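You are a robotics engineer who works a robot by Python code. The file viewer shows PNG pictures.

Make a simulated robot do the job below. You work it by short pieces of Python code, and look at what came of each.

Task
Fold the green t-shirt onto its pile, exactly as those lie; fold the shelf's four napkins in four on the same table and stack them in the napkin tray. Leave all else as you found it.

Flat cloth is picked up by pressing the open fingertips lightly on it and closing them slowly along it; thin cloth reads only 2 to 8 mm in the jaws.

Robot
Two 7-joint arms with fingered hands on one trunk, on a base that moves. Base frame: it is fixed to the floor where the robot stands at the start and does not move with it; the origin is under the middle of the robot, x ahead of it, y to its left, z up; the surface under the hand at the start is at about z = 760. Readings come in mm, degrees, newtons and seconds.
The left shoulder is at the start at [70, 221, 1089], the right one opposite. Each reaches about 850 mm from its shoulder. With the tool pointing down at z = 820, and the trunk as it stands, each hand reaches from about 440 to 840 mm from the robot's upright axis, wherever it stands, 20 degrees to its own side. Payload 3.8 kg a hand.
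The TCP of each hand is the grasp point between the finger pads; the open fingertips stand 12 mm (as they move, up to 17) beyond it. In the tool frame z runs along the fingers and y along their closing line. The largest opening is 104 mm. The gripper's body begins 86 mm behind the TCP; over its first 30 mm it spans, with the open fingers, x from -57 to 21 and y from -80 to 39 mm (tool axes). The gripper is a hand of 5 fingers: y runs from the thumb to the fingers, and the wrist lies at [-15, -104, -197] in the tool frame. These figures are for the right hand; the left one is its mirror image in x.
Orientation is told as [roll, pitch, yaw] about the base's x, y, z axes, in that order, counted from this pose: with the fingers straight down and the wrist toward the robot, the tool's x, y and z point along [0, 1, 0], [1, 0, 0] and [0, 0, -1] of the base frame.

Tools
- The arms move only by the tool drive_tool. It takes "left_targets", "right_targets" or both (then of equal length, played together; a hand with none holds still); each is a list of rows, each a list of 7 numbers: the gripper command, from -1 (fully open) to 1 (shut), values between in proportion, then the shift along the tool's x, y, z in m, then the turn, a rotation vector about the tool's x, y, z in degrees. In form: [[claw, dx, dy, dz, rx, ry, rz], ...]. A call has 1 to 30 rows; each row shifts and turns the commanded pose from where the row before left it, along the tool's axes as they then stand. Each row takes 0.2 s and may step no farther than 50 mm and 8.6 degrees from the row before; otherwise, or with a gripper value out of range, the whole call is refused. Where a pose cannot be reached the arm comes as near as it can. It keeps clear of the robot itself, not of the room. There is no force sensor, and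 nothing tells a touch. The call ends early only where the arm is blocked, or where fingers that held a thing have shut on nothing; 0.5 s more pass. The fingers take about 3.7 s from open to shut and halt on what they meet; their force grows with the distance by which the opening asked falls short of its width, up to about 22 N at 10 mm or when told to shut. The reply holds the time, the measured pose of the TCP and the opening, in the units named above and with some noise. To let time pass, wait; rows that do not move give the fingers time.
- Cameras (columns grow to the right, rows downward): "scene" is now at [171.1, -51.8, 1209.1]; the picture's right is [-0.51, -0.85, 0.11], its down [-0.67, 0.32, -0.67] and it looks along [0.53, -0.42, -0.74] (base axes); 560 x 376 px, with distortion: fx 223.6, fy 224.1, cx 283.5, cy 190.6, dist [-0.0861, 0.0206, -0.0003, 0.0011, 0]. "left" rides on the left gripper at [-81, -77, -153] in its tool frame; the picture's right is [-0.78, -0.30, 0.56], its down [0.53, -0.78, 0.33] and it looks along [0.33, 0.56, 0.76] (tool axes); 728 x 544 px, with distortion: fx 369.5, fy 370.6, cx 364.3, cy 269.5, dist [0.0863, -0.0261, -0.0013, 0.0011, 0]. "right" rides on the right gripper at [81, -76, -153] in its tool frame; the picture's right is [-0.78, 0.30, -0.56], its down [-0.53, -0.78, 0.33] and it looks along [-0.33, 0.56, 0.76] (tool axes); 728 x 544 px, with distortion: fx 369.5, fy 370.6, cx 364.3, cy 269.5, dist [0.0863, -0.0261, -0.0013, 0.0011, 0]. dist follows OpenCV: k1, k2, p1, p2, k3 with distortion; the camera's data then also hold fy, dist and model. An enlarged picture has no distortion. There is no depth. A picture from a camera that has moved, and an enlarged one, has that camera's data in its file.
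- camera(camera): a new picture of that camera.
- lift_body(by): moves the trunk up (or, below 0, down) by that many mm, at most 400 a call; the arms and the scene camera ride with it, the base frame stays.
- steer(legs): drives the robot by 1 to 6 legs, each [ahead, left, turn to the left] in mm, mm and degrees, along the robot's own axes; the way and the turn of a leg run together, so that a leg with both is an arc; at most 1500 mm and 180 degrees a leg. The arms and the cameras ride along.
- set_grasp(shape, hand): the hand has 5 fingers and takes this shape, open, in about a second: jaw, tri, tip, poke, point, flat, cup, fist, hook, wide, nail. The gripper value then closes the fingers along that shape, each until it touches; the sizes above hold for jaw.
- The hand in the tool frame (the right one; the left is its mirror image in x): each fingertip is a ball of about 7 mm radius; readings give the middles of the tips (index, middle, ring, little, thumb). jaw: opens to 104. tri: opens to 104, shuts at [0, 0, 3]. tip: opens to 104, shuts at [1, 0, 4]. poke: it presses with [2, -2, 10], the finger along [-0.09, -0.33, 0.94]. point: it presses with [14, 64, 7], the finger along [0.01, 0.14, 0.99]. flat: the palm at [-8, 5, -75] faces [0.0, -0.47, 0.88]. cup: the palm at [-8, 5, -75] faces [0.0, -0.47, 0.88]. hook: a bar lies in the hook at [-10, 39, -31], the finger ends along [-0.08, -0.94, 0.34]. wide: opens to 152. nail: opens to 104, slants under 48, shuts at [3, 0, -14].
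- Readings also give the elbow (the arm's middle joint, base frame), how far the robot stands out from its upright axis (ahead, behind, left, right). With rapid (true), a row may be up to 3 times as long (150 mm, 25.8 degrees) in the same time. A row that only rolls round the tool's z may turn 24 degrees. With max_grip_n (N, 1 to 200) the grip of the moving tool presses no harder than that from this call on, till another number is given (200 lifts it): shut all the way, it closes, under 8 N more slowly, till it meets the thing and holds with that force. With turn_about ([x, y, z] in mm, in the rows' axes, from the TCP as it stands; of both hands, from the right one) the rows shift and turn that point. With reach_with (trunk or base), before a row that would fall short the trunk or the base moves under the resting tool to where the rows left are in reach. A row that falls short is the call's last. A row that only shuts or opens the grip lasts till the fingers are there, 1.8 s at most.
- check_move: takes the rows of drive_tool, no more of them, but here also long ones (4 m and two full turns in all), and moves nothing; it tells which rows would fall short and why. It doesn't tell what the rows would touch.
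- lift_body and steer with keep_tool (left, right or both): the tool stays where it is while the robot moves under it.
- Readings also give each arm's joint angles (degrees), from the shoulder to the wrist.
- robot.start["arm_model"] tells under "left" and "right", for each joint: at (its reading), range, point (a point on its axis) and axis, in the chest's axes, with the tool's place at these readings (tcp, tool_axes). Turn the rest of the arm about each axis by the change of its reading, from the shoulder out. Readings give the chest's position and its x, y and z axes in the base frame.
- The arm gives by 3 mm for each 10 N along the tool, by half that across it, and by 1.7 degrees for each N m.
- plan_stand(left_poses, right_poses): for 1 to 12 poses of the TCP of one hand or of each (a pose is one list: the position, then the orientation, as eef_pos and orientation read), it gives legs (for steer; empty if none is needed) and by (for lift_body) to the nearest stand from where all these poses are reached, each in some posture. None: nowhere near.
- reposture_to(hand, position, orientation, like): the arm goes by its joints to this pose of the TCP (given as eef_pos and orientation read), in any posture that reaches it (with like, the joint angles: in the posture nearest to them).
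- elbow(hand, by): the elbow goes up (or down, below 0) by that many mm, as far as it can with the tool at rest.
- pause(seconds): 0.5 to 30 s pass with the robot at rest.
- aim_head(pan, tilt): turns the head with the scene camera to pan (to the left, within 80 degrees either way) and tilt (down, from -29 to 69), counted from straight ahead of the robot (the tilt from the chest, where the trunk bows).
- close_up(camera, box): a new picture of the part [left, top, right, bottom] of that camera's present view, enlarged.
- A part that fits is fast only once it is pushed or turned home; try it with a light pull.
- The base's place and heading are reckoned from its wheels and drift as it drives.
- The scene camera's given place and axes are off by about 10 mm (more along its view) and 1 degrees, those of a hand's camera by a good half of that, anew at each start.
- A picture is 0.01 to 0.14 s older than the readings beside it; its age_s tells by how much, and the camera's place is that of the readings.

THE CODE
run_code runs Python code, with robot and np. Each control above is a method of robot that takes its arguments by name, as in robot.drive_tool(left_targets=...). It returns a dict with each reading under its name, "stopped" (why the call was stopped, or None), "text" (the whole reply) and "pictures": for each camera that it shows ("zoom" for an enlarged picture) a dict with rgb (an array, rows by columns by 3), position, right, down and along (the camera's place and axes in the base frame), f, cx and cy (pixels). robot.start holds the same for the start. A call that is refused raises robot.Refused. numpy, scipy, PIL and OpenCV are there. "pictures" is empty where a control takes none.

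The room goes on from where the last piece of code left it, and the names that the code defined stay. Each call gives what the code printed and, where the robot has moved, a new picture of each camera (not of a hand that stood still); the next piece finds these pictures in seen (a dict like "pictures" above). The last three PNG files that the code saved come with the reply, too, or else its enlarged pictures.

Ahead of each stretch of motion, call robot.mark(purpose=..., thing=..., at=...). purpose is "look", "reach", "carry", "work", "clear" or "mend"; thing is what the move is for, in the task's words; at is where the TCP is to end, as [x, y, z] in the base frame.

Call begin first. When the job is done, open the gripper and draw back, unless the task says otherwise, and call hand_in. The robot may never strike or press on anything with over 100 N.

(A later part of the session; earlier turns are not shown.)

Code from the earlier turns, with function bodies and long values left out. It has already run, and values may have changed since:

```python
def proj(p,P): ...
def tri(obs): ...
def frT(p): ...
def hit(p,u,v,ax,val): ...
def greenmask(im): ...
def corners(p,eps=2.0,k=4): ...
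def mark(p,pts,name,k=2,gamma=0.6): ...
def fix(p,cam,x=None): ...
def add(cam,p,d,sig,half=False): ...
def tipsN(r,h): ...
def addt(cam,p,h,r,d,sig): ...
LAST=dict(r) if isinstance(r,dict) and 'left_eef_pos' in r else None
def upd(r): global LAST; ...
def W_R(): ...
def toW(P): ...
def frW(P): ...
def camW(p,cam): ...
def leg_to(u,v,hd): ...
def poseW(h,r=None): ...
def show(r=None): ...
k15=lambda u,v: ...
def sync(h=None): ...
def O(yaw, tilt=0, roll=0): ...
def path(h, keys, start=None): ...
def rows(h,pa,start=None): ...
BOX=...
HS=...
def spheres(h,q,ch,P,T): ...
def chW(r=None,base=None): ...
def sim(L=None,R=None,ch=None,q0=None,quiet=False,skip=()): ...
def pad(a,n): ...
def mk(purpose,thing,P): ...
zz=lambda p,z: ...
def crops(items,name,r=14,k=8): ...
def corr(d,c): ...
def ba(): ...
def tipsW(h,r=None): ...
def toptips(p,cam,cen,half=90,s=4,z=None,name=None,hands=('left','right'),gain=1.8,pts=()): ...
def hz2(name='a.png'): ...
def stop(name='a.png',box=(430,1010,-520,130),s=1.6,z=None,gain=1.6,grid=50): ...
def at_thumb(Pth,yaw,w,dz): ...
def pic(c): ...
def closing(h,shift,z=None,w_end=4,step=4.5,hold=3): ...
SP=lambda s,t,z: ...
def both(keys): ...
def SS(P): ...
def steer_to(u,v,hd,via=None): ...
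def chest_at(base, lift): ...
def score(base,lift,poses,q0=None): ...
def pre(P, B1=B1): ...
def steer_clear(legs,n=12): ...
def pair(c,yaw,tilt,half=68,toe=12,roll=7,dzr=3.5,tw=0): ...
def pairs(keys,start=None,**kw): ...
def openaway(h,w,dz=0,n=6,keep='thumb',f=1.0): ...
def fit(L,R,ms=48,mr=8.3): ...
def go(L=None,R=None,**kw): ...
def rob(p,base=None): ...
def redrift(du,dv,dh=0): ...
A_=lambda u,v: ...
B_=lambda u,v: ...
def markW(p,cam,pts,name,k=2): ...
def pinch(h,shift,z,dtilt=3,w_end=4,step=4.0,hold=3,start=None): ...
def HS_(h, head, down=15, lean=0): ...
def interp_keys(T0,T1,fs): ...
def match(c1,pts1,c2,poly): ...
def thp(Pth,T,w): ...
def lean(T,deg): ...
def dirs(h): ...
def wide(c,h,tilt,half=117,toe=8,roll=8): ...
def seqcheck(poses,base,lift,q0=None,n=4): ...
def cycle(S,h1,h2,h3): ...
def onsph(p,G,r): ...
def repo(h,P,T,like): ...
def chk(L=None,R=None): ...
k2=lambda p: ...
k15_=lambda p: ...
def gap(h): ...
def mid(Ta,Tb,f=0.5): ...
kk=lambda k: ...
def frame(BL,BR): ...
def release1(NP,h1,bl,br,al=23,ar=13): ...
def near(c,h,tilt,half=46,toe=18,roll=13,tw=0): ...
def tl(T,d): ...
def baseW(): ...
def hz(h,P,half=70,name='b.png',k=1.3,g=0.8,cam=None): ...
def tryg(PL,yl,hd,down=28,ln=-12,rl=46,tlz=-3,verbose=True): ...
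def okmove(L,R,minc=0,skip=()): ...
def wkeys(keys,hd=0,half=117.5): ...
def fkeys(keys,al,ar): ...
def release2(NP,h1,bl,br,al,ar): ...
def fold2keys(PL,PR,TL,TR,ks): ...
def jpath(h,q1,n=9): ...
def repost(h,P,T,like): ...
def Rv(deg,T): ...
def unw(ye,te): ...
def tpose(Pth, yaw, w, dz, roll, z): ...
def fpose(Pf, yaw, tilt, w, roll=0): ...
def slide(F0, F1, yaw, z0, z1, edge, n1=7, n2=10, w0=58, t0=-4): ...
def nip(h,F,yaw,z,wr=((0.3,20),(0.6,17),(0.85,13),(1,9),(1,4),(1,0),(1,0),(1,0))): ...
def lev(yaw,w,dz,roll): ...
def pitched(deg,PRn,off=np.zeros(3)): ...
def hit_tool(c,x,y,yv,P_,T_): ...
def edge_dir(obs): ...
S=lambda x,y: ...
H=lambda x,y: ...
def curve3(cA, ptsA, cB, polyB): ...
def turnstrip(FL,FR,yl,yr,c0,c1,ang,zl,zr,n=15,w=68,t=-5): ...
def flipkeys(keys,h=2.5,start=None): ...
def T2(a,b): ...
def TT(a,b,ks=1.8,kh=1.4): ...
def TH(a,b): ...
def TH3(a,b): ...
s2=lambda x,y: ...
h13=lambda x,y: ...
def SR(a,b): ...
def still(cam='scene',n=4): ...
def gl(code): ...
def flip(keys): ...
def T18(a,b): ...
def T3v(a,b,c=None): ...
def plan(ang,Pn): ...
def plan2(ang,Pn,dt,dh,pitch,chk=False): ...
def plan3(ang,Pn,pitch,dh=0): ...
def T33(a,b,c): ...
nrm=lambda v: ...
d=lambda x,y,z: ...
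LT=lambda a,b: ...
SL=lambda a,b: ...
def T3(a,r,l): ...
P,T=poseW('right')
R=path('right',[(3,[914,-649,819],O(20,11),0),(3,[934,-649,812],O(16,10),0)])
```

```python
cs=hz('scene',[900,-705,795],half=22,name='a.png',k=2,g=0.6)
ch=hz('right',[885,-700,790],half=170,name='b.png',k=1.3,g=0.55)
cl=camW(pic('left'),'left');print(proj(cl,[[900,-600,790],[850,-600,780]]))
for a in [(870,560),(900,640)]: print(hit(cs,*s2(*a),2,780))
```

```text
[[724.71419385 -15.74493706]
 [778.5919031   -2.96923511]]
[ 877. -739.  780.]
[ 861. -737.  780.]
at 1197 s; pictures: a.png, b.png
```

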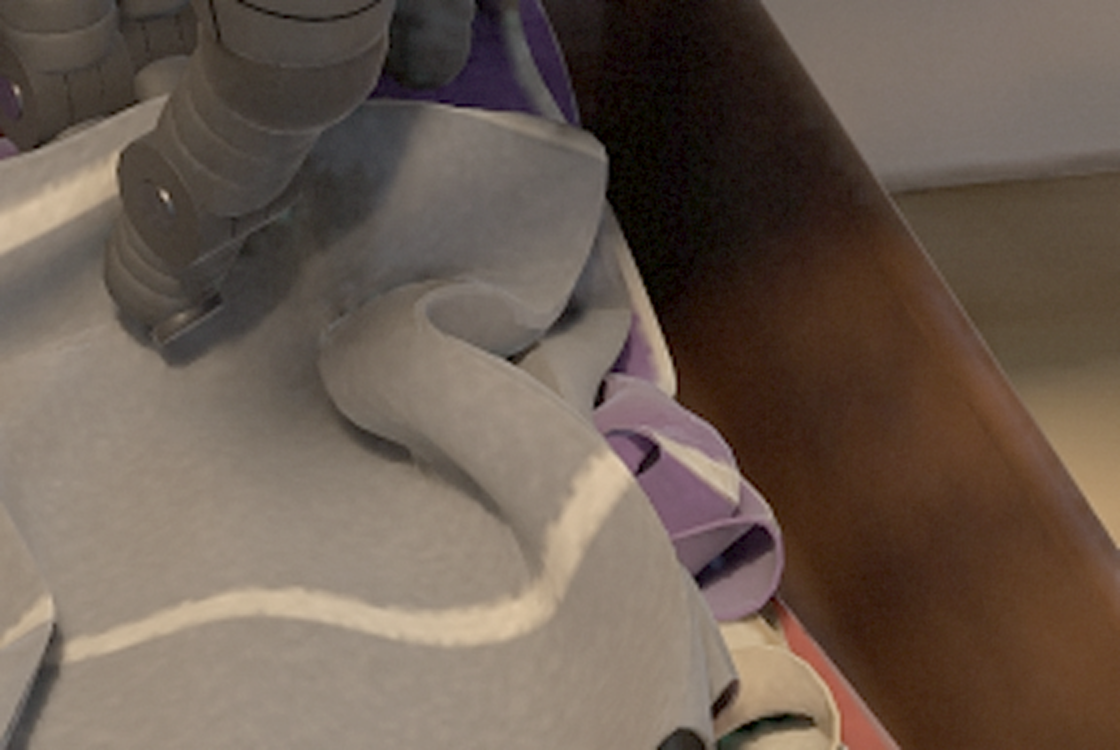

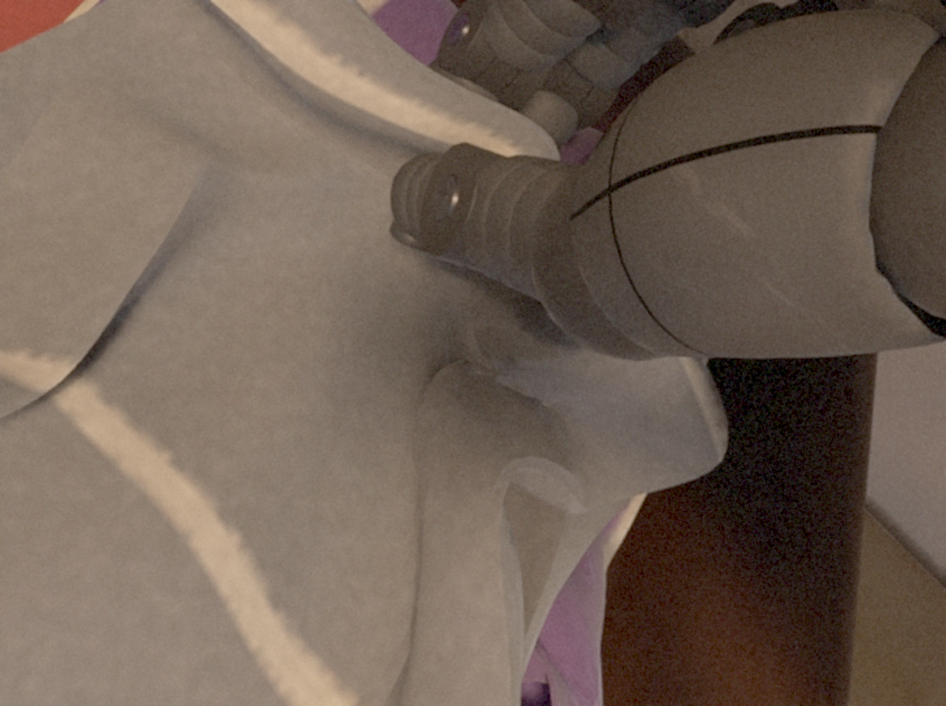

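```python
cs=hz('scene',[890,-650,795],half=38,name=None);ch=hz('right',[875,-640,790],half=290,name=None)
for nm,a,b in [('ply4 corner',(280,573),(163,422)),('ply1 corner',(323,607),(48,524)),('ply4 stripe',(276,458),(305,342)),('ply2 stripe',(306,498),(257,397)),('ridge@stripe',(487,455),(372,518)),('ridge front',(440,588),(145,621)),('ridge back',(443,353),(455,400)),('fold L',(281,213),(482,220)),('purple BL',(229,208),(497,193)),('red BL',(186,353),(387,228)),('beige FL',(362,653),(35,585)),('ply1 edge@2stripe',(372,492),(310,432))]:
    print(nm,SR(a,b))
for nm,a in [('FR corner',(865,530)),('front mid',(700,614)),('ply3/4 FR',(882,495))]: print(nm,hit(cs,*s2(*a),2,785))
```

```text
ply4 corner (array([ 864.2, -577.9,  775.3]), [1.7, 1.7])
ply1 corner (array([ 837.4, -581.1,  787.4]), [1.5, 1.5])
ply4 stripe (array([ 898. , -584.8,  779.1]), [1.6, 1.6])
ply2 stripe (array([ 879.1, -587.5,  782.1]), [1.2, 1.2])
ridge@stripe (array([ 872.6, -625.6,  792.3]), [1.3, 1.3])
ridge front (array([ 835.4, -605.5,  789.6]), [1.4, 1.4])
ridge back (array([ 905.8, -623.5,  795.5]), [2.2, 2.2])
fold L (array([ 938.3, -594.6,  815.1]), [2.3, 2.3])
purple BL (array([ 969.6, -589.9,  796.5]), [2.2, 2.2])
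red BL (array([ 944.1, -574. ,  776.3]), [2.2, 2.2])
beige FL (array([ 830.5, -587.4,  779.6]), [1.9, 1.9])
ply1 edge@2stripe (array([ 882.3, -602.5,  778.8]), [1.7, 1.7])
FR corner [ 840. -703.  785.]
front mid [ 821. -660.  785.]
ply3/4 FR [ 851. -711.  785.]
at 1197 s; pictures: 2312_zoom.png, 2314_zoom.png
```

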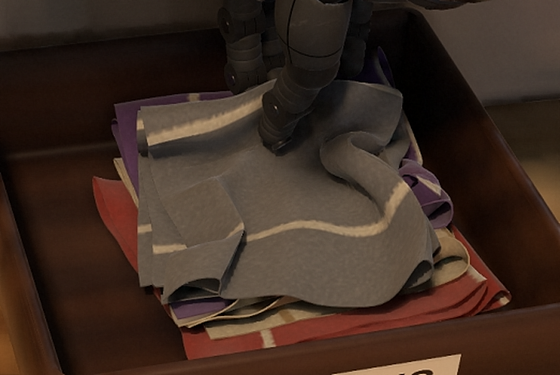

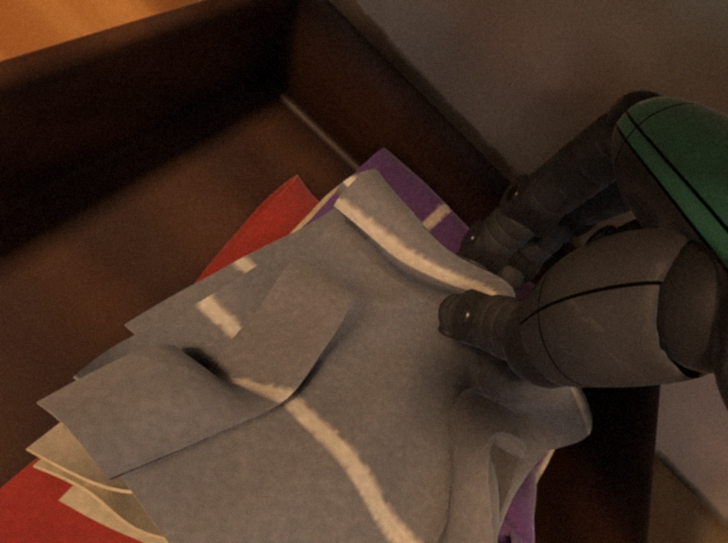

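```python
R=path('right',[(2,[937,-649,807],O(12,9),0),(3,[941,-649,806],O(8,9),17),(1,None,None,17),(3,[941,-649,843],O(6,13),17),(3,[890,-655,862],O(5,18),17)])
if okmove(None,R,minc=-8):
    robot.mark(purpose='clear',thing='gray napkin',at=frW(R[-1][0]).round().tolist())
    go(None,R)
    still()
    cs=hz('scene',[900,-650,795],half=38,name='a.png',k=2,g=0.7)
    ch=hz('right',[890,-640,790],half=250,name='b.png',k=1.3,g=0.6)
```

```text
ik {'left': (0, 0), 'right': (np.float64(0.3), 1)} near {('right', 'shelf'): (27, 11, 'wrist'), ('right', 'wall'): (-5, 3, 'hand1'), ('right', 'lip'): (27, 11, 'wrist')} {'left': [108, 88, -96, 134, 56, -51, 51], 'right': [57, 30, -34, 77, 29, -53, 20]}
12 ['every row is in reach']
right at [ 889.7 -655.9  862.1] off [-0.3 -0.9  0.1] 0.3 w 17.8
0 0 0 0
at 1200 s; pictures: scene, right, a.png, b.png
```

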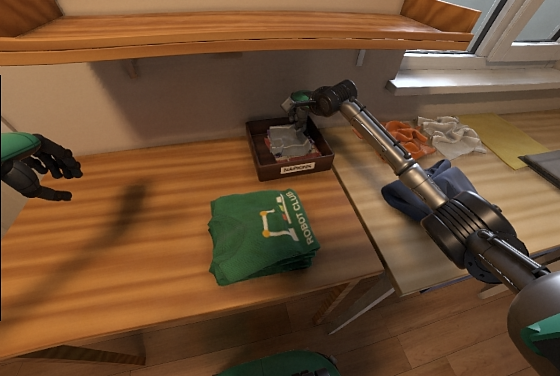

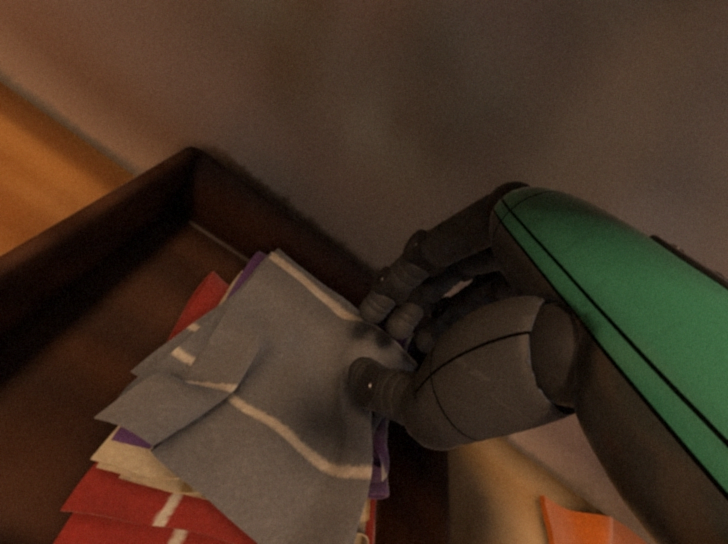

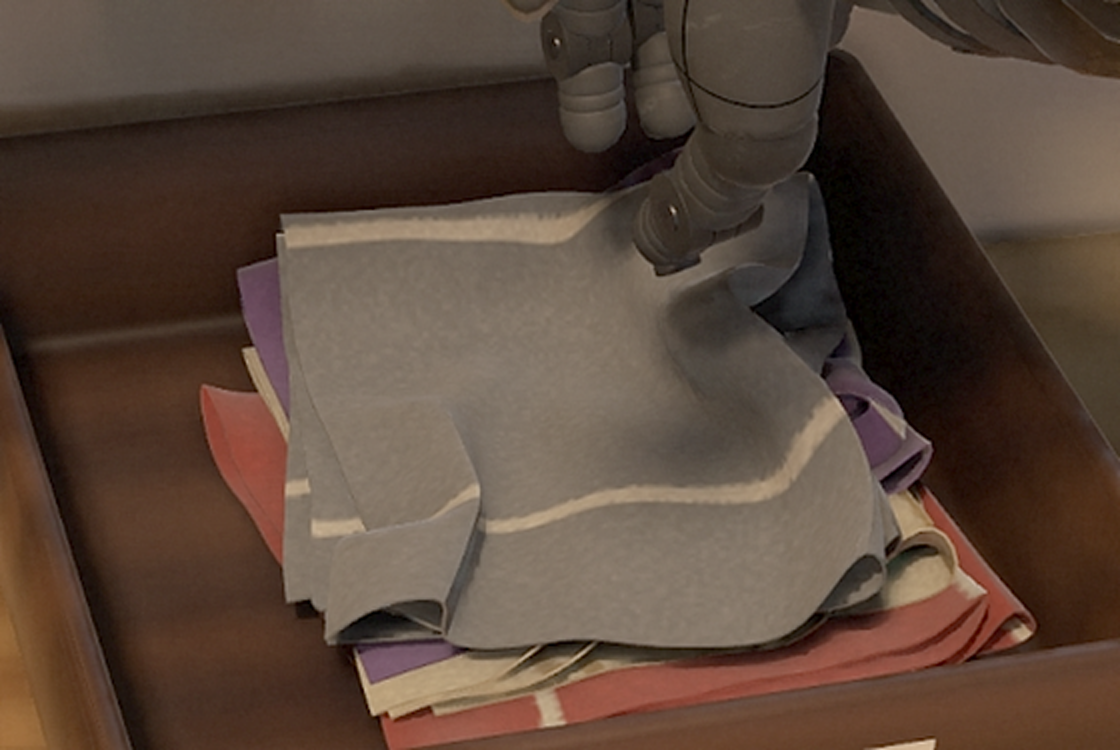

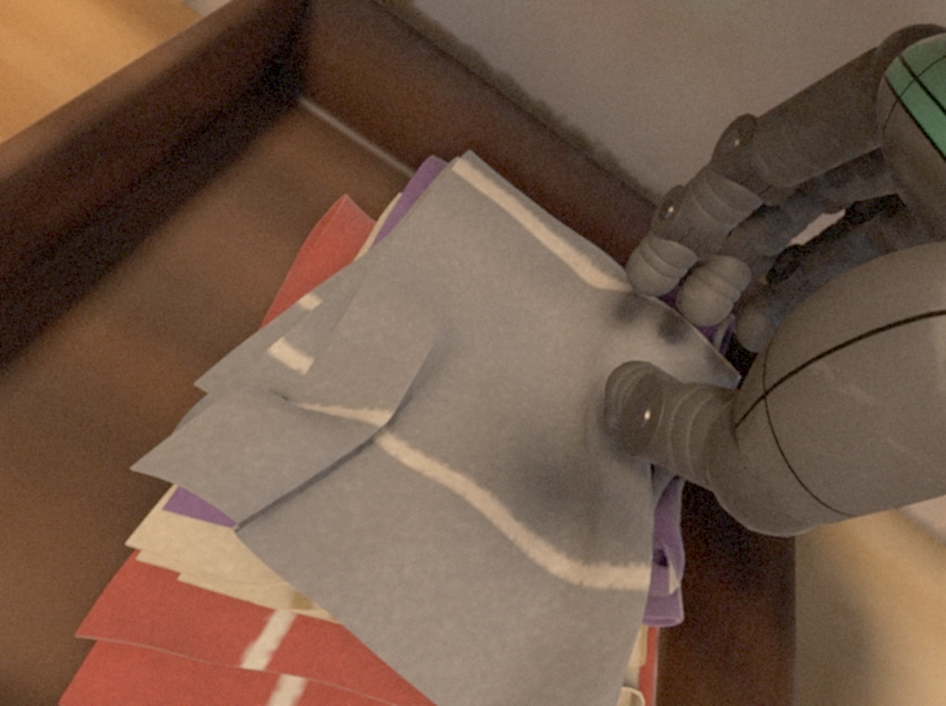

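```python
for nm,a,b in [('ply4 corner',(286,602),(195,385)),('ply1 corner',(327,643),(131,468)),('ridge@stripe',(478,490),(390,419)),('ridge front',(445,636),(237,525)),('fold L',(281,215),(470,150)),('purple BL',(237,268),(432,156)),('stripe R end',(836,408),(650,577)),('fold R',(808,174),(740,377)),('stripe after ridge',(486,527),(380,437)),('fold stripe bend',(570,237),(600,280))]:
    print(nm,SR(a,b))
poly=[(380,437),(430,468),(480,498),(520,535),(560,568),(600,577),(650,577)]
for X,e in curve3(cs,[s2(*p) for p in [(540,513),(600,496),(660,492),(720,494),(770,488),(800,460)]],ch,[h13(*p) for p in poly]): print(X,e)
tp=tipsW('right');print(tp.round(1));print('index',SR((590,122),(655,262)),'middle',SR((665,108),(705,293)))
cs2=hz('scene',[935,-700,810],half=20,name='a.png',k=2,g=0.55)
```

```text
ply4 corner (array([ 867.3, -576.9,  773. ]), [1.3, 1.3])
ply1 corner (array([ 839.3, -578.9,  784.6]), [1.6, 1.6])
ridge@stripe (array([ 879. , -622.9,  786.6]), [0.7, 0.7])
ridge front (array([ 840.6, -605. ,  780.6]), [1.4, 1.4])
fold L (array([ 976.7, -599.8,  797. ]), [2.4, 2.4])
purple BL (array([ 979.6, -590.1,  781.6]), [2.0, 2.0])
stripe R end (array([ 864.1, -699.2,  809.3]), [1.5, 1.5])
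fold R (array([ 939. , -716.8,  817.7]), [1.7, 1.7])
stripe after ridge (array([ 878.5, -624.8,  776.5]), [0.9, 0.9])
fold stripe bend (array([ 993.7, -677.9,  768.1]), [0.7, 0.7])
[876.0, -637.0, 780.0] 0.0
[873.0, -650.0, 785.0] 0.1
[871.0, -663.0, 786.0] 0.2
[869.0, -676.0, 785.0] 0.1
[867.0, -687.0, 787.0] 0.1
[865.0, -692.0, 795.0] 0.0
[[ 904.7 -649.1  863.4]
 [ 907.1 -664.7  863.2]
 [ 908.  -683.1  867.7]
 [ 906.4 -697.3  879.1]
 [ 874.7 -657.6  853.7]]
index (array([ 953. , -668.3,  826.9]), [1.0, 1.0]) middle (array([ 936.6, -680.1,  840.5]), [2.2, 2.2])
at 1200 s; pictures: a.png
```

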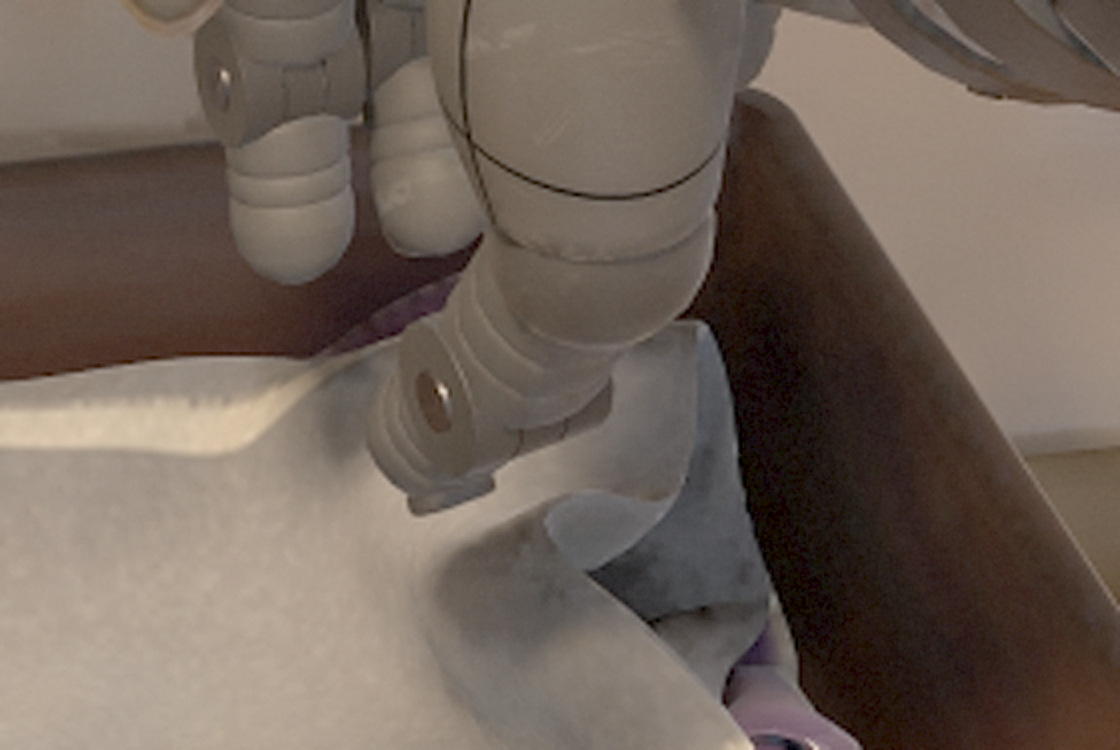

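```python
Ts=O(5,11,-16)
R=path('right',[(4,[880,-672,840],O(5,14,-12),0),(2,[890,-680,819],Ts,0),(2,[912,-686,814],Ts,0),(3,[944,-692,811],Ts,0),(2,[940,-690,838],O(5,14,-12),0),(3,[880,-672,860],O(8,18,-4),0)])
if okmove(None,R,minc=-8):
    robot.mark(purpose='mend',thing='gray napkin',at=frW([944,-692,811]).round().tolist())
    go(None,R)
    still()
    cs=hz('scene',[900,-650,795],half=38,name='a.png',k=2,g=0.7)
    ch=hz('right',[890,-640,790],half=250,name='b.png',k=1.3,g=0.6)
```

```text
ik {'left': (0, 0), 'right': (np.float64(0.0), 15)} near {('right', 'shelf'): (26, 0, 'wrist'), ('right', 'wall'): (-1, 10, 'hand1'), ('right', 'lip'): (26, 0, 'wrist')} {'left': [108, 88, -96, 134, 56, -51, 51], 'right': [56, 33, -35, 79, 30, -53, 17]}
16 ['every row is in reach']
right at [ 880.  -673.   859.8] off [-0.  -1.  -0.2] 0.2 w 0.0
104 0 0 0
at 1204 s; pictures: scene, right, a.png, b.png
```

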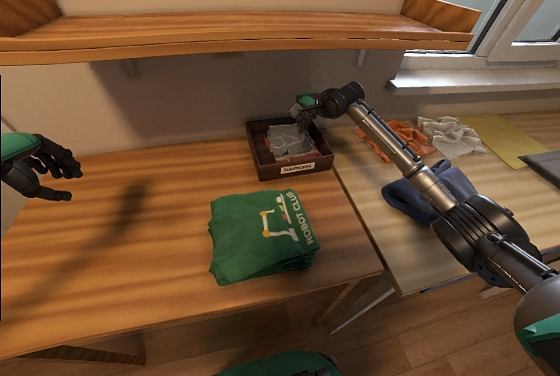

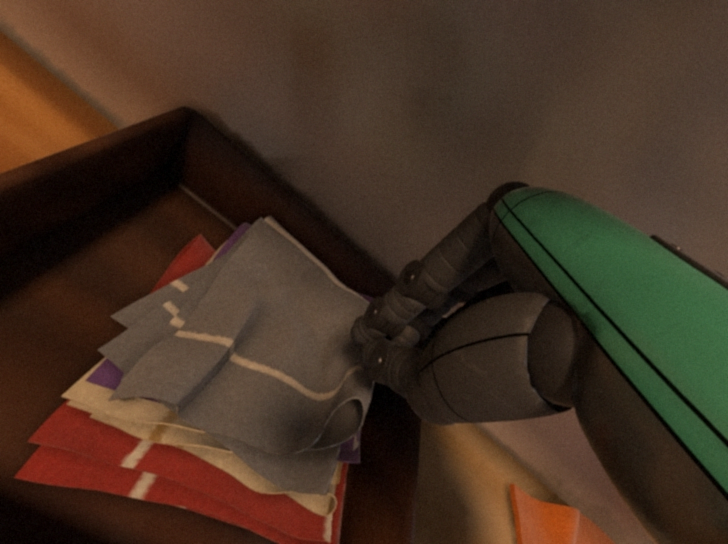

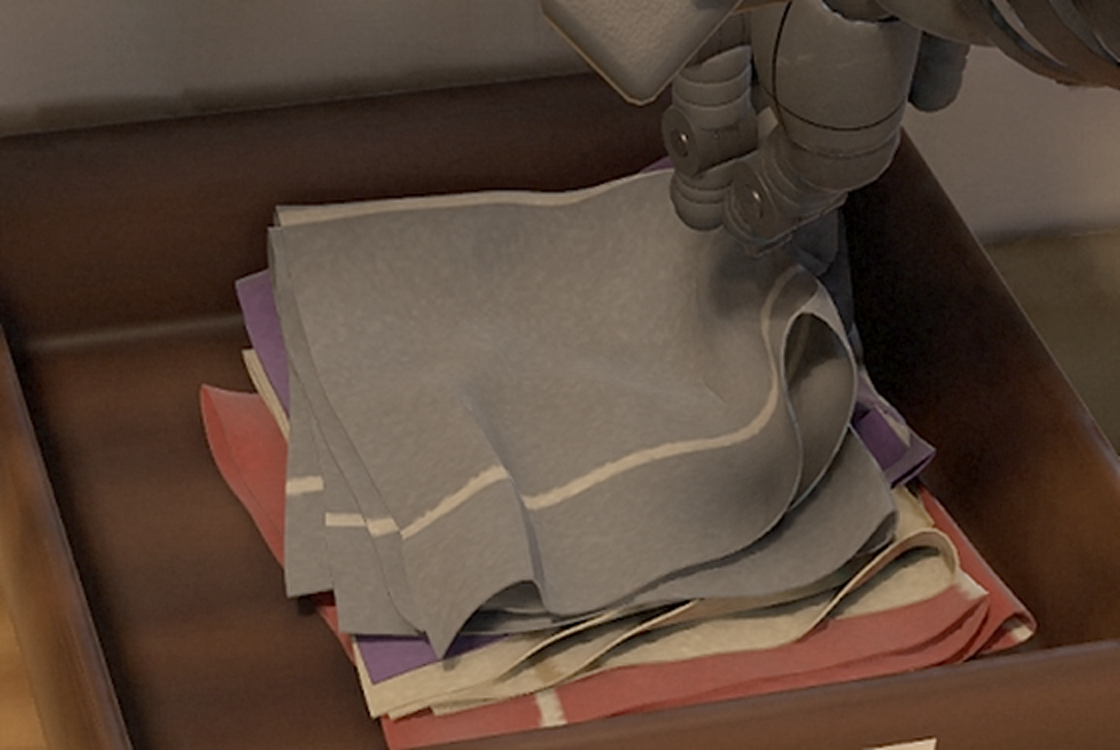

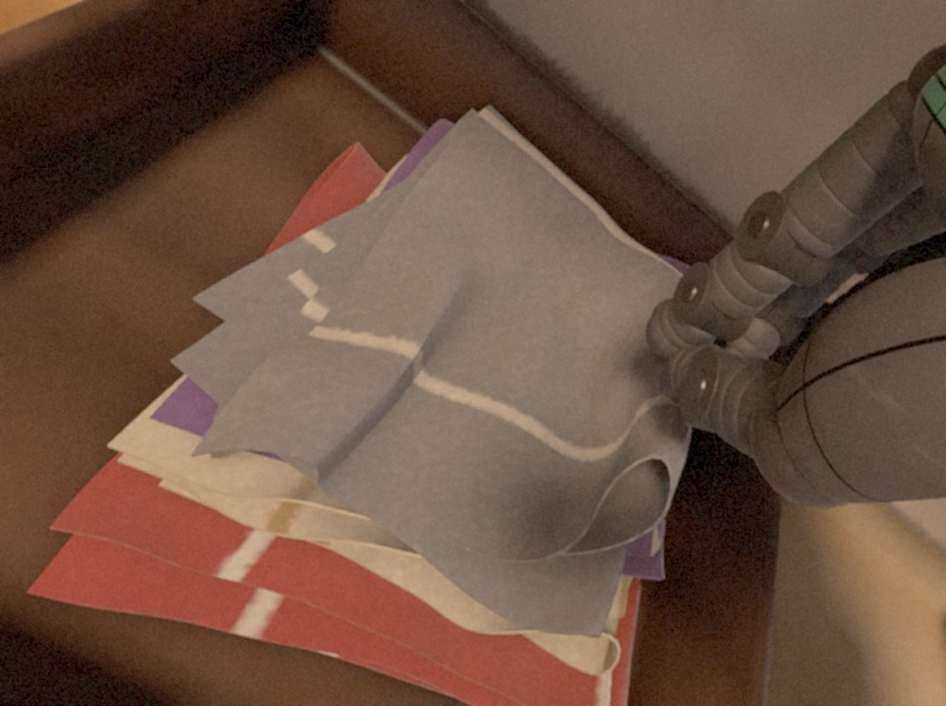

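```python
cs2=hz('scene',[905,-700,810],half=22,name='a.png',k=2,g=0.5)
ch2=hz('right',[900,-695,805],half=130,name='b.png',k=1.3,g=0.5)
for nm,a,b in [('ply4 corner',(287,597),(192,298)),('ply3 corner',(338,633),(171,362)),('ply1 corner',(442,658),(195,454)),('ply2 corner',(428,632),(207,430)),('ridge@stripe',(503,470),(420,352)),('fold L',(277,207),(488,106)),('top corner loop',(805,313),(655,459)),('loop low',(795,502),(567,551)),('ply34 FR',(893,530),(603,635)),('stripe bend',(745,436),(590,455))]:
    print(nm,SR(a,b))
print('index',SR((698,198),(672,327)),tipsW('right')[0])
```

```text
ply4 corner (array([ 866.6, -576.6,  775.8]), [2.0, 2.0])
ply3 corner (array([ 849.7, -584.2,  778. ]), [1.5, 1.5])
ply1 corner (array([ 834.3, -602.6,  780.7]), [1.7, 1.7])
ply2 corner (array([ 838.3, -600.8,  784.6]), [1.3, 1.3])
ridge@stripe (array([ 887.1, -630.6,  784.9]), [1.0, 1.0])
fold L (array([ 971.2, -598.5,  803.2]), [2.3, 2.3])
top corner loop (array([ 873.6, -691.6,  826.4]), [0.4, 0.4])
loop low (array([ 859.4, -691.9,  788.9]), [2.2, 2.2])
ply34 FR (array([ 843.9, -708.8,  791.3]), [2.4, 2.4])
stripe bend (array([ 897.7, -694.2,  777.7]), [2.2, 2.2])
index (array([ 911.2, -680.1,  832.5]), [0.9, 0.9]) [ 882.39444848 -666.09048388  855.68818161]
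at 1204 s; pictures: a.png, b.png
```

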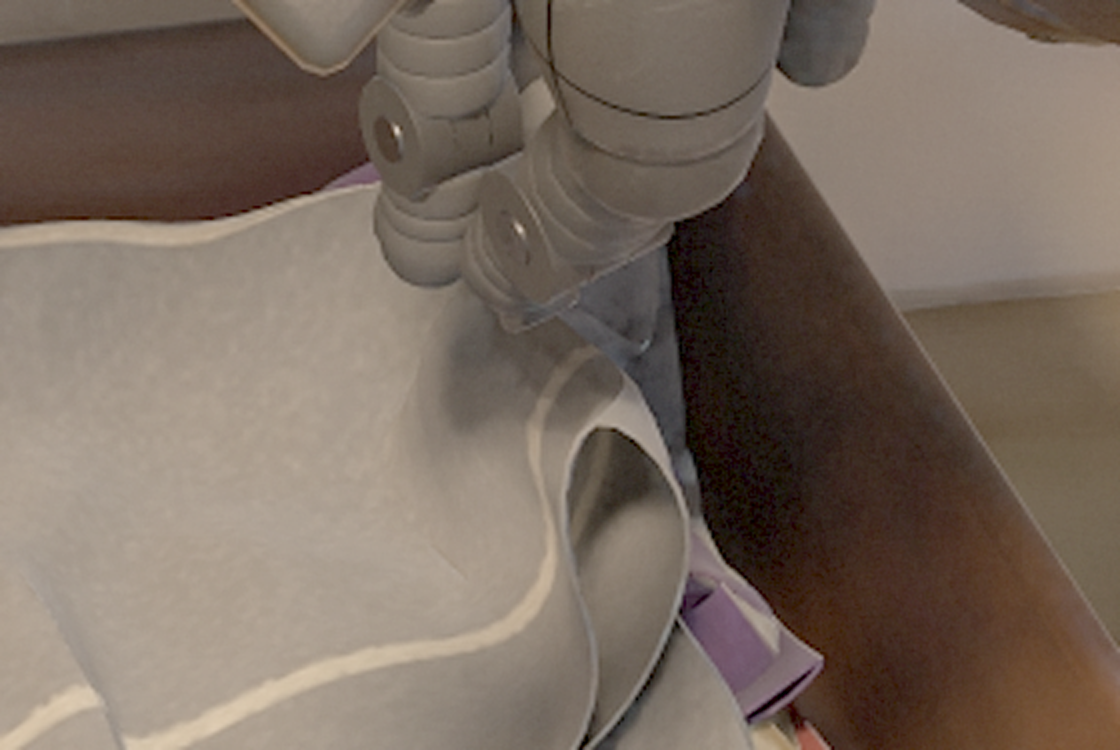

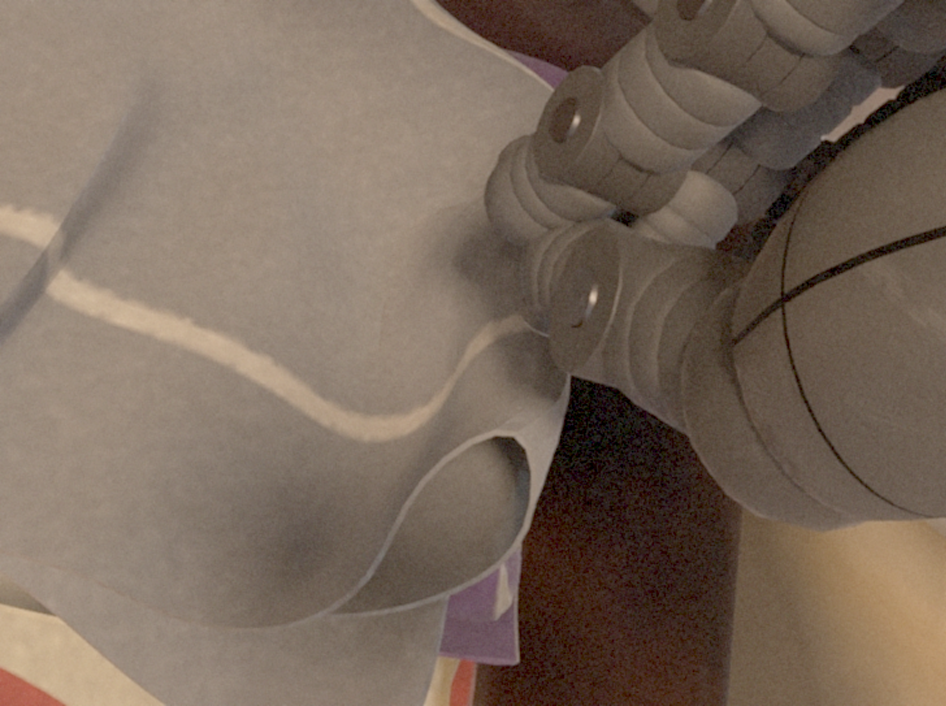

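```python
L=path('left',[(6,[640,-235,945],O(-52,16,-3),26)])
if okmove(L,None,minc=10):
    robot.mark(purpose='look',thing='gray napkin',at=frW(L[-1][0]).round().tolist())
    go(L,None)
    cl=hz('left',[900,-660,800],half=75,name='c.png',k=1.3,g=0.55)
    cs=hz('scene',[900,-650,795],half=38,name='a.png',k=2,g=0.7)
    tp=tipsW('right');print((proj(cl,tp)*1.3).round(),(proj(cs,tp)*2).round(),cl['position'])
```

```text
ik {'left': (np.float64(0.1), 0), 'right': (0, 0)} near {('right', 'shelf'): (30, 5, 'wrist'), ('right', 'lip'): (29, 0, 'wrist')} {'left': [106, 83, -96, 120, 113, -39, -25], 'right': [56, 33, -34, 80, 30, -53, 17]}
6 ['every row is in reach']
left at [ 639.8 -235.   945.6] off [-0.2  0.   0.6] 0.3 w 25.8
[[427. 136.]
 [437.  92.]
 [452.  35.]
 [441. -46.]
 [462.  97.]] [[689. 183.]
 [763. 157.]
 [846. 130.]
 [917.  60.]
 [746. 193.]] [ 513.44915998 -183.08775194 1068.80505127]
at 1206 s; pictures: scene, left, c.png, a.png
```

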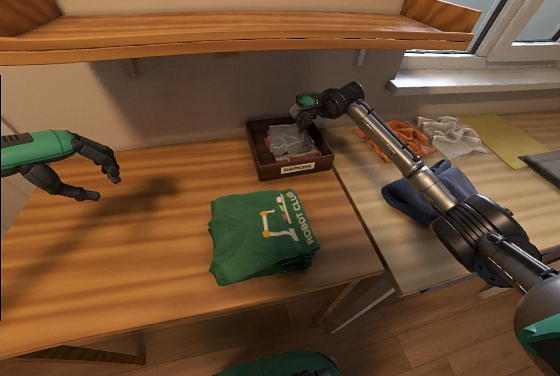

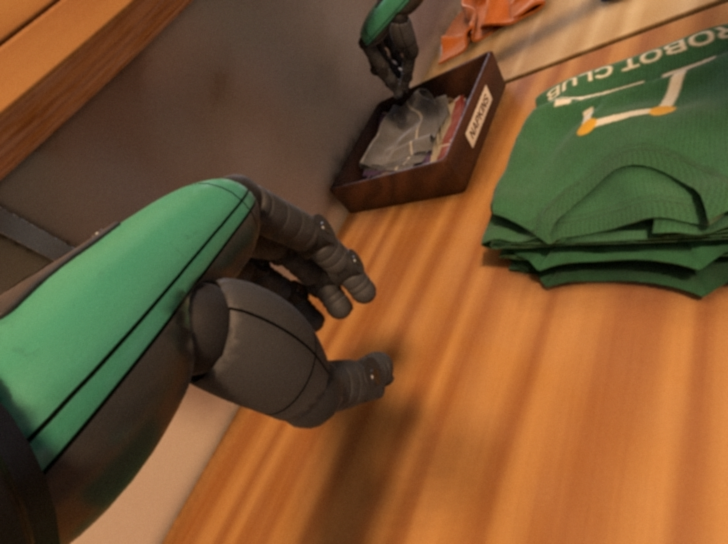

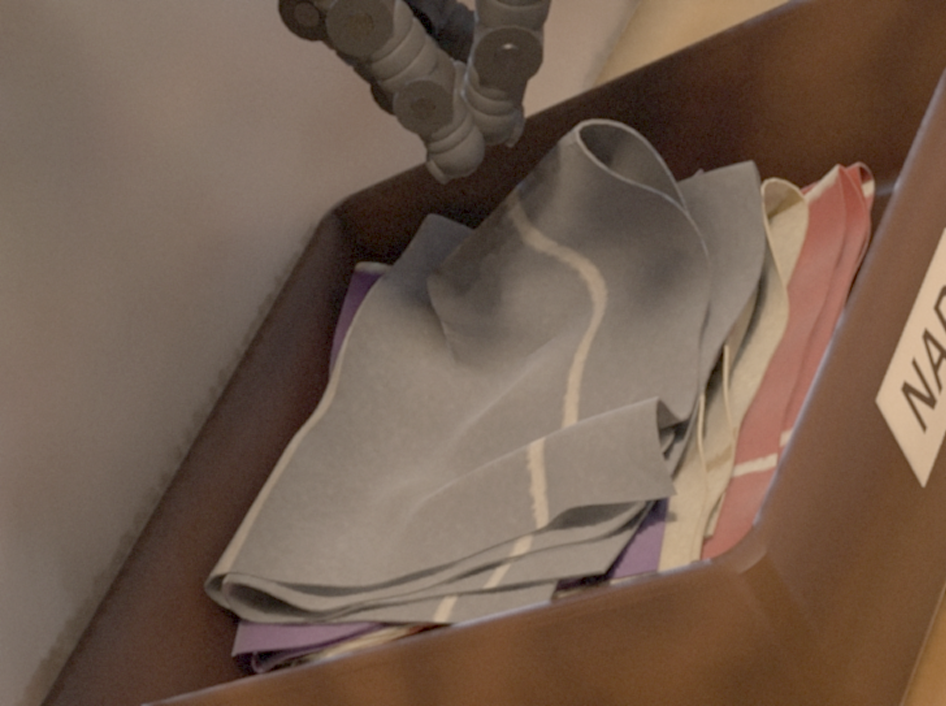

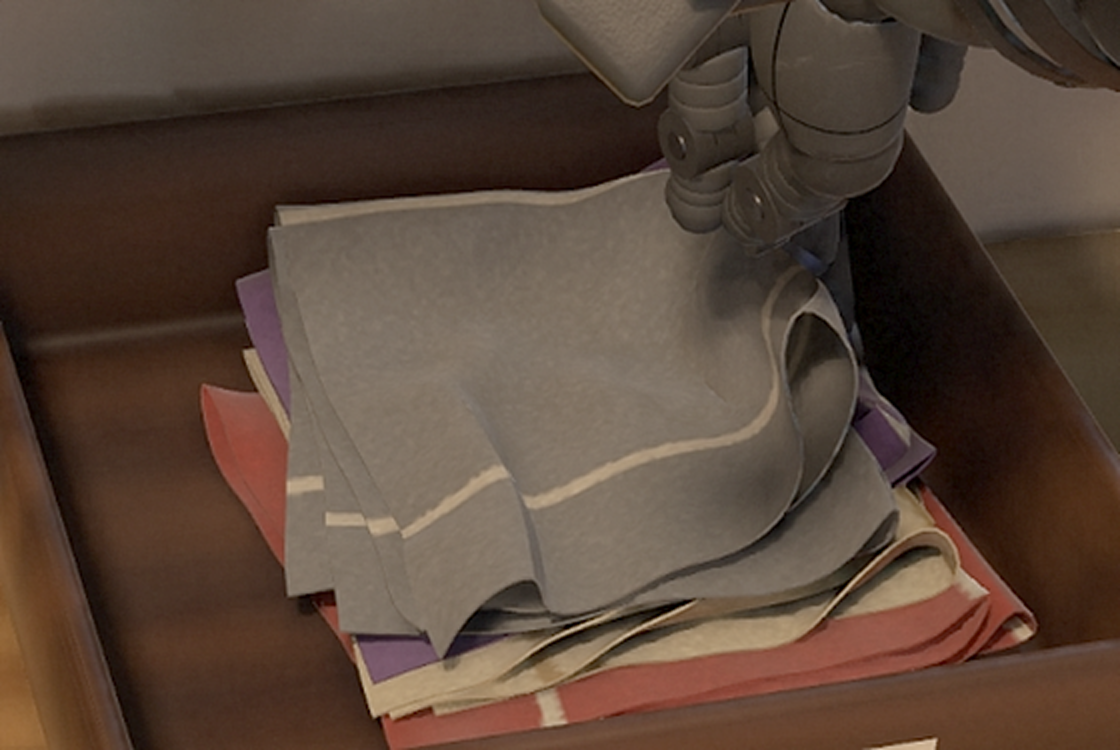

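```python
SL=lambda a,b:tri([(cs,*s2(*a)),(cl,*h13(*b))])
ix=SL((697,203),(456,150));off=tipsW('right')[0]-ix[0];print(ix,off)
for nm,a,b in [('corner top',(805,313),(583,125)),('stripe end',(797,268),(513,205)),('stripe mid wall',(770,340),(540,242)),('stripe base',(745,436),(600,300)),('stripe flat',(640,462),(582,355)),('stripe by ridge',(528,503),(570,425)),('ridge@stripe',(503,470),(535,443)),('ridge front',(530,582),(657,400)),('ply1 corner',(442,658),(674,494)),('ply34 FR',(893,512),(753,163)),('fold L',(277,207),(208,583)),('ply3 corner',(338,633),(607,575)),('ply4 corner',(287,597),(553,598)),('purple BL',(235,283),(233,654)),('loop low',(795,502),(700,240)),('fold bend',(560,200),(325,405))]:
    X,e=SL(a,b);print(nm,(X+off).round(),e)
print('kink',hit(cl,*h13(428,285),1,-690),'fold R',hit(cl,*h13(432,214),1,-718))
```

```text
(array([ 879.8, -667.6,  850. ]), [1.9, 1.9]) [2.58801875 1.82567851 5.38818161]
corner top [ 860. -684.  841.] [2.2, 2.2]
stripe end [ 901. -698.  822.] [3.0, 3.0]
stripe mid wall [ 893. -690.  812.] [1.2, 1.2]
stripe base [ 881. -683.  795.] [1.9, 1.9]
stripe flat [ 875. -656.  797.] [1.7, 1.7]
stripe by ridge [ 868. -629.  795.] [1.6, 1.6]
ridge@stripe [ 879. -627.  795.] [2.4, 2.4]
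ridge front [ 836. -621.  800.] [1.8, 1.8]
ply1 corner [ 832. -601.  787.] [1.9, 1.9]
ply34 FR [ 833. -698.  809.] [2.0, 2.0]
fold L [ 977. -599.  800.] [3.0, 3.0]
ply3 corner [ 847. -583.  783.] [2.8, 2.8]
ply4 corner [ 857. -574.  787.] [2.6, 2.6]
purple BL [ 975. -588.  782.] [2.6, 2.6]
loop low [ 846. -682.  803.] [2.6, 2.6]
fold bend [ 964. -663.  803.] [2.6, 2.6]
kink [ 927. -690.  806.] fold R [ 935. -718.  811.]
at 1206 s; pictures: none, as the robot has not moved
```

```python
Ts=O(20,14,-12)
R=path('right',[(2,[890,-658,846],O(16,16,-9),0),(2,[890,-660,823],Ts,0),(2,[880,-677,816],Ts,0),(2,[864,-692,812],Ts,0)])
if okmove(None,R,minc=-8):
    robot.mark(purpose='mend',thing='gray napkin',at=frW(R[-1][0]).round().tolist())
    go(None,R)
    still()
    cs=hz('scene',[900,-650,795],half=38,name='a.png',k=2,g=0.7)
    cl=hz('left',[900,-660,800],half=75,name='c.png',k=1.3,g=0.55)
```

```text
ik {'left': (0, 0), 'right': (np.float64(0.3), 5)} near {('right', 'shelf'): (32, 0, 'wrist'), ('right', 'trayF'): (27, 7, 'hand4'), ('right', 'trayR'): (26, 7, 'hand4'), ('right', 'lip'): (32, 0, 'wrist')} {'left': [103, 83, -93, 120, 113, -40, -26], 'right': [54, 37, -39, 78, 37, -47, 3]}
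8 ['every row is in reach']
right at [ 864.1 -692.4  811.5] off [ 0.1 -0.4 -0.5] 0.3 w 0.0
15 10 2 0
at 1213 s; pictures: scene, right, a.png, c.png
```

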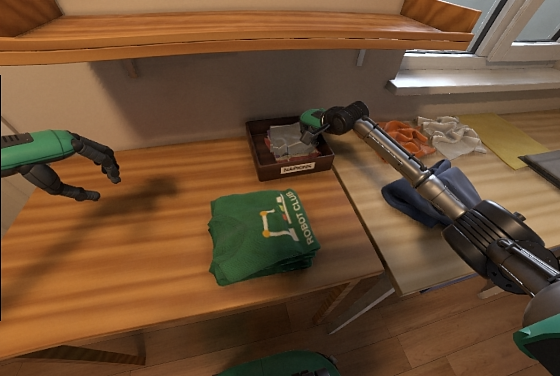

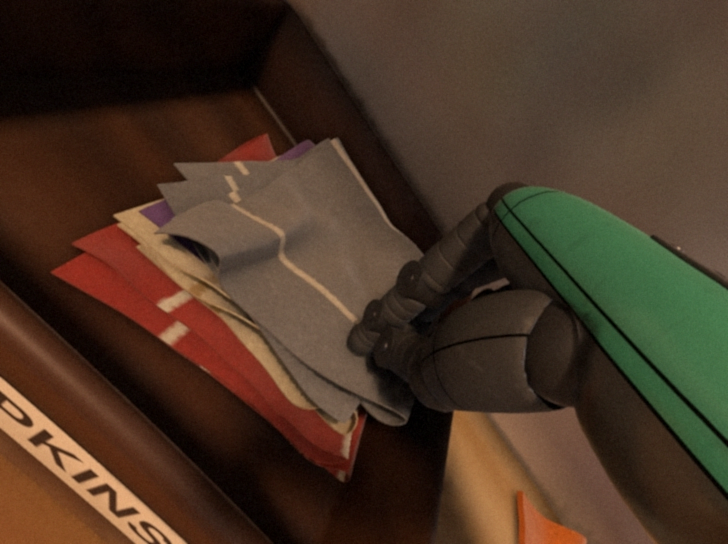

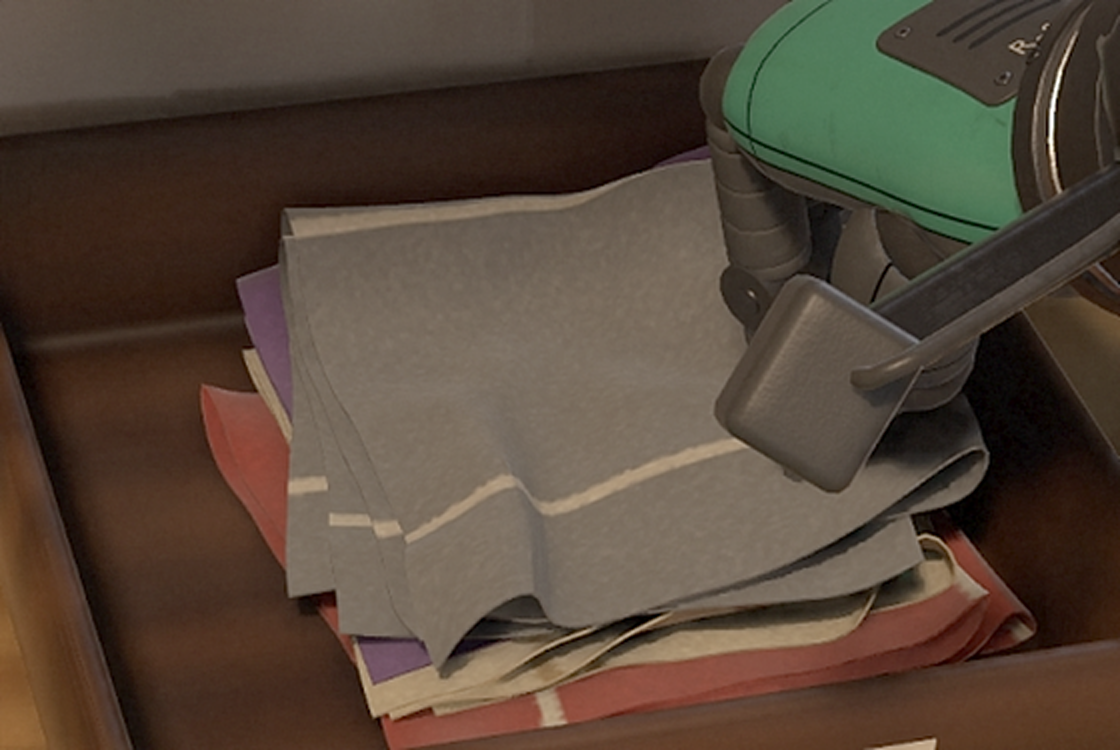

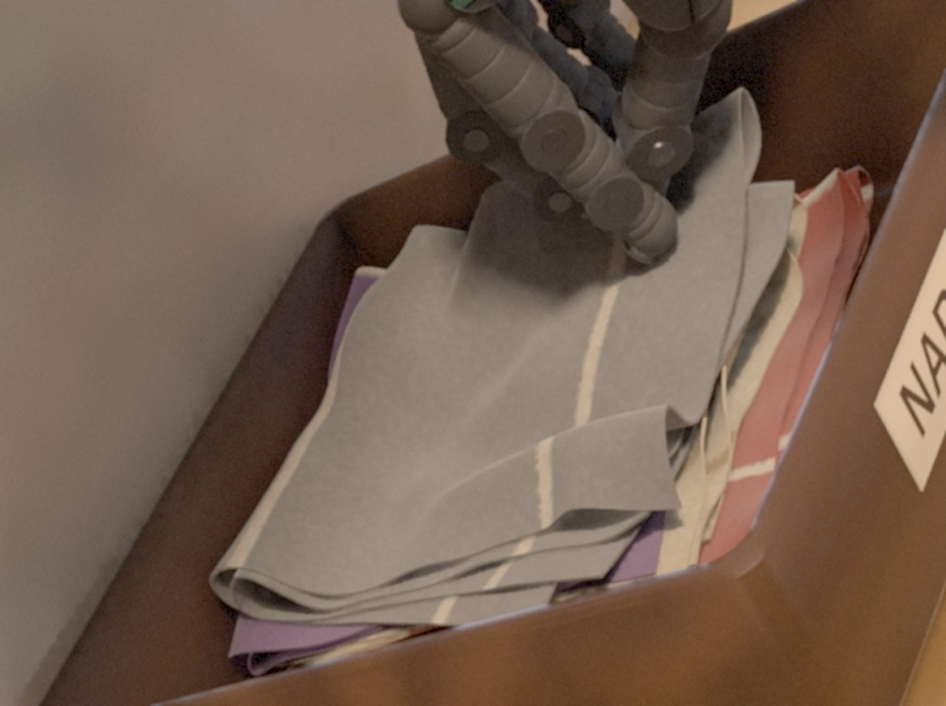

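```python
Ts2=O(12,10,-10)
R=path('right',[(2,[856,-691,811],Ts,0),(2,[855,-689,834],Ts,0),(4,[866,-630,832],Ts2,0)])
if okmove(None,R,minc=-8):
    robot.mark(purpose='mend',thing='gray napkin',at=frW(R[-1][0]).round().tolist())
    go(None,R)
    still()
    cs=hz('scene',[900,-650,795],half=38,name='a.png',k=2,g=0.7)
    cl=hz('left',[900,-660,800],half=75,name='c.png',k=1.3,g=0.55)
    ch=hz('right',[875,-630,790],half=250,name='b.png',k=1.3,g=0.6)
    tp=tipsW('right');print(tp.round(1),(proj(cl,tp)*1.3).round(),(proj(cs,tp)*2).round())
```

```text
ik {'left': (0, 0), 'right': (np.float64(0.2), 2)} near {('right', 'trayF'): (22, 1, 'hand4'), ('right', 'trayR'): (25, 0, 'hand4')} {'left': [103, 83, -93, 120, 113, -39, -25], 'right': [59, 28, -40, 78, 26, -61, 17]}
8 ['every row is in reach']
right at [ 865.9 -631.2  831.3] off [-0.1 -1.2 -0.7] 0.3 w 0.0
0 0 0 0 [[ 865.3 -625.5  827.3]
 [ 873.3 -642.7  828.8]
 [ 873.1 -657.8  835.7]
 [ 876.2 -670.2  851.5]
 [ 865.1 -634.1  832.1]] [[480. 319.]
 [476. 277.]
 [484. 214.]
 [460. 132.]
 [483. 279.]] [[514. 369.]
 [584. 331.]
 [657. 295.]
 [717. 214.]
 [556. 345.]]
at 1217 s; pictures: scene, right, a.png, c.png, b.png
```

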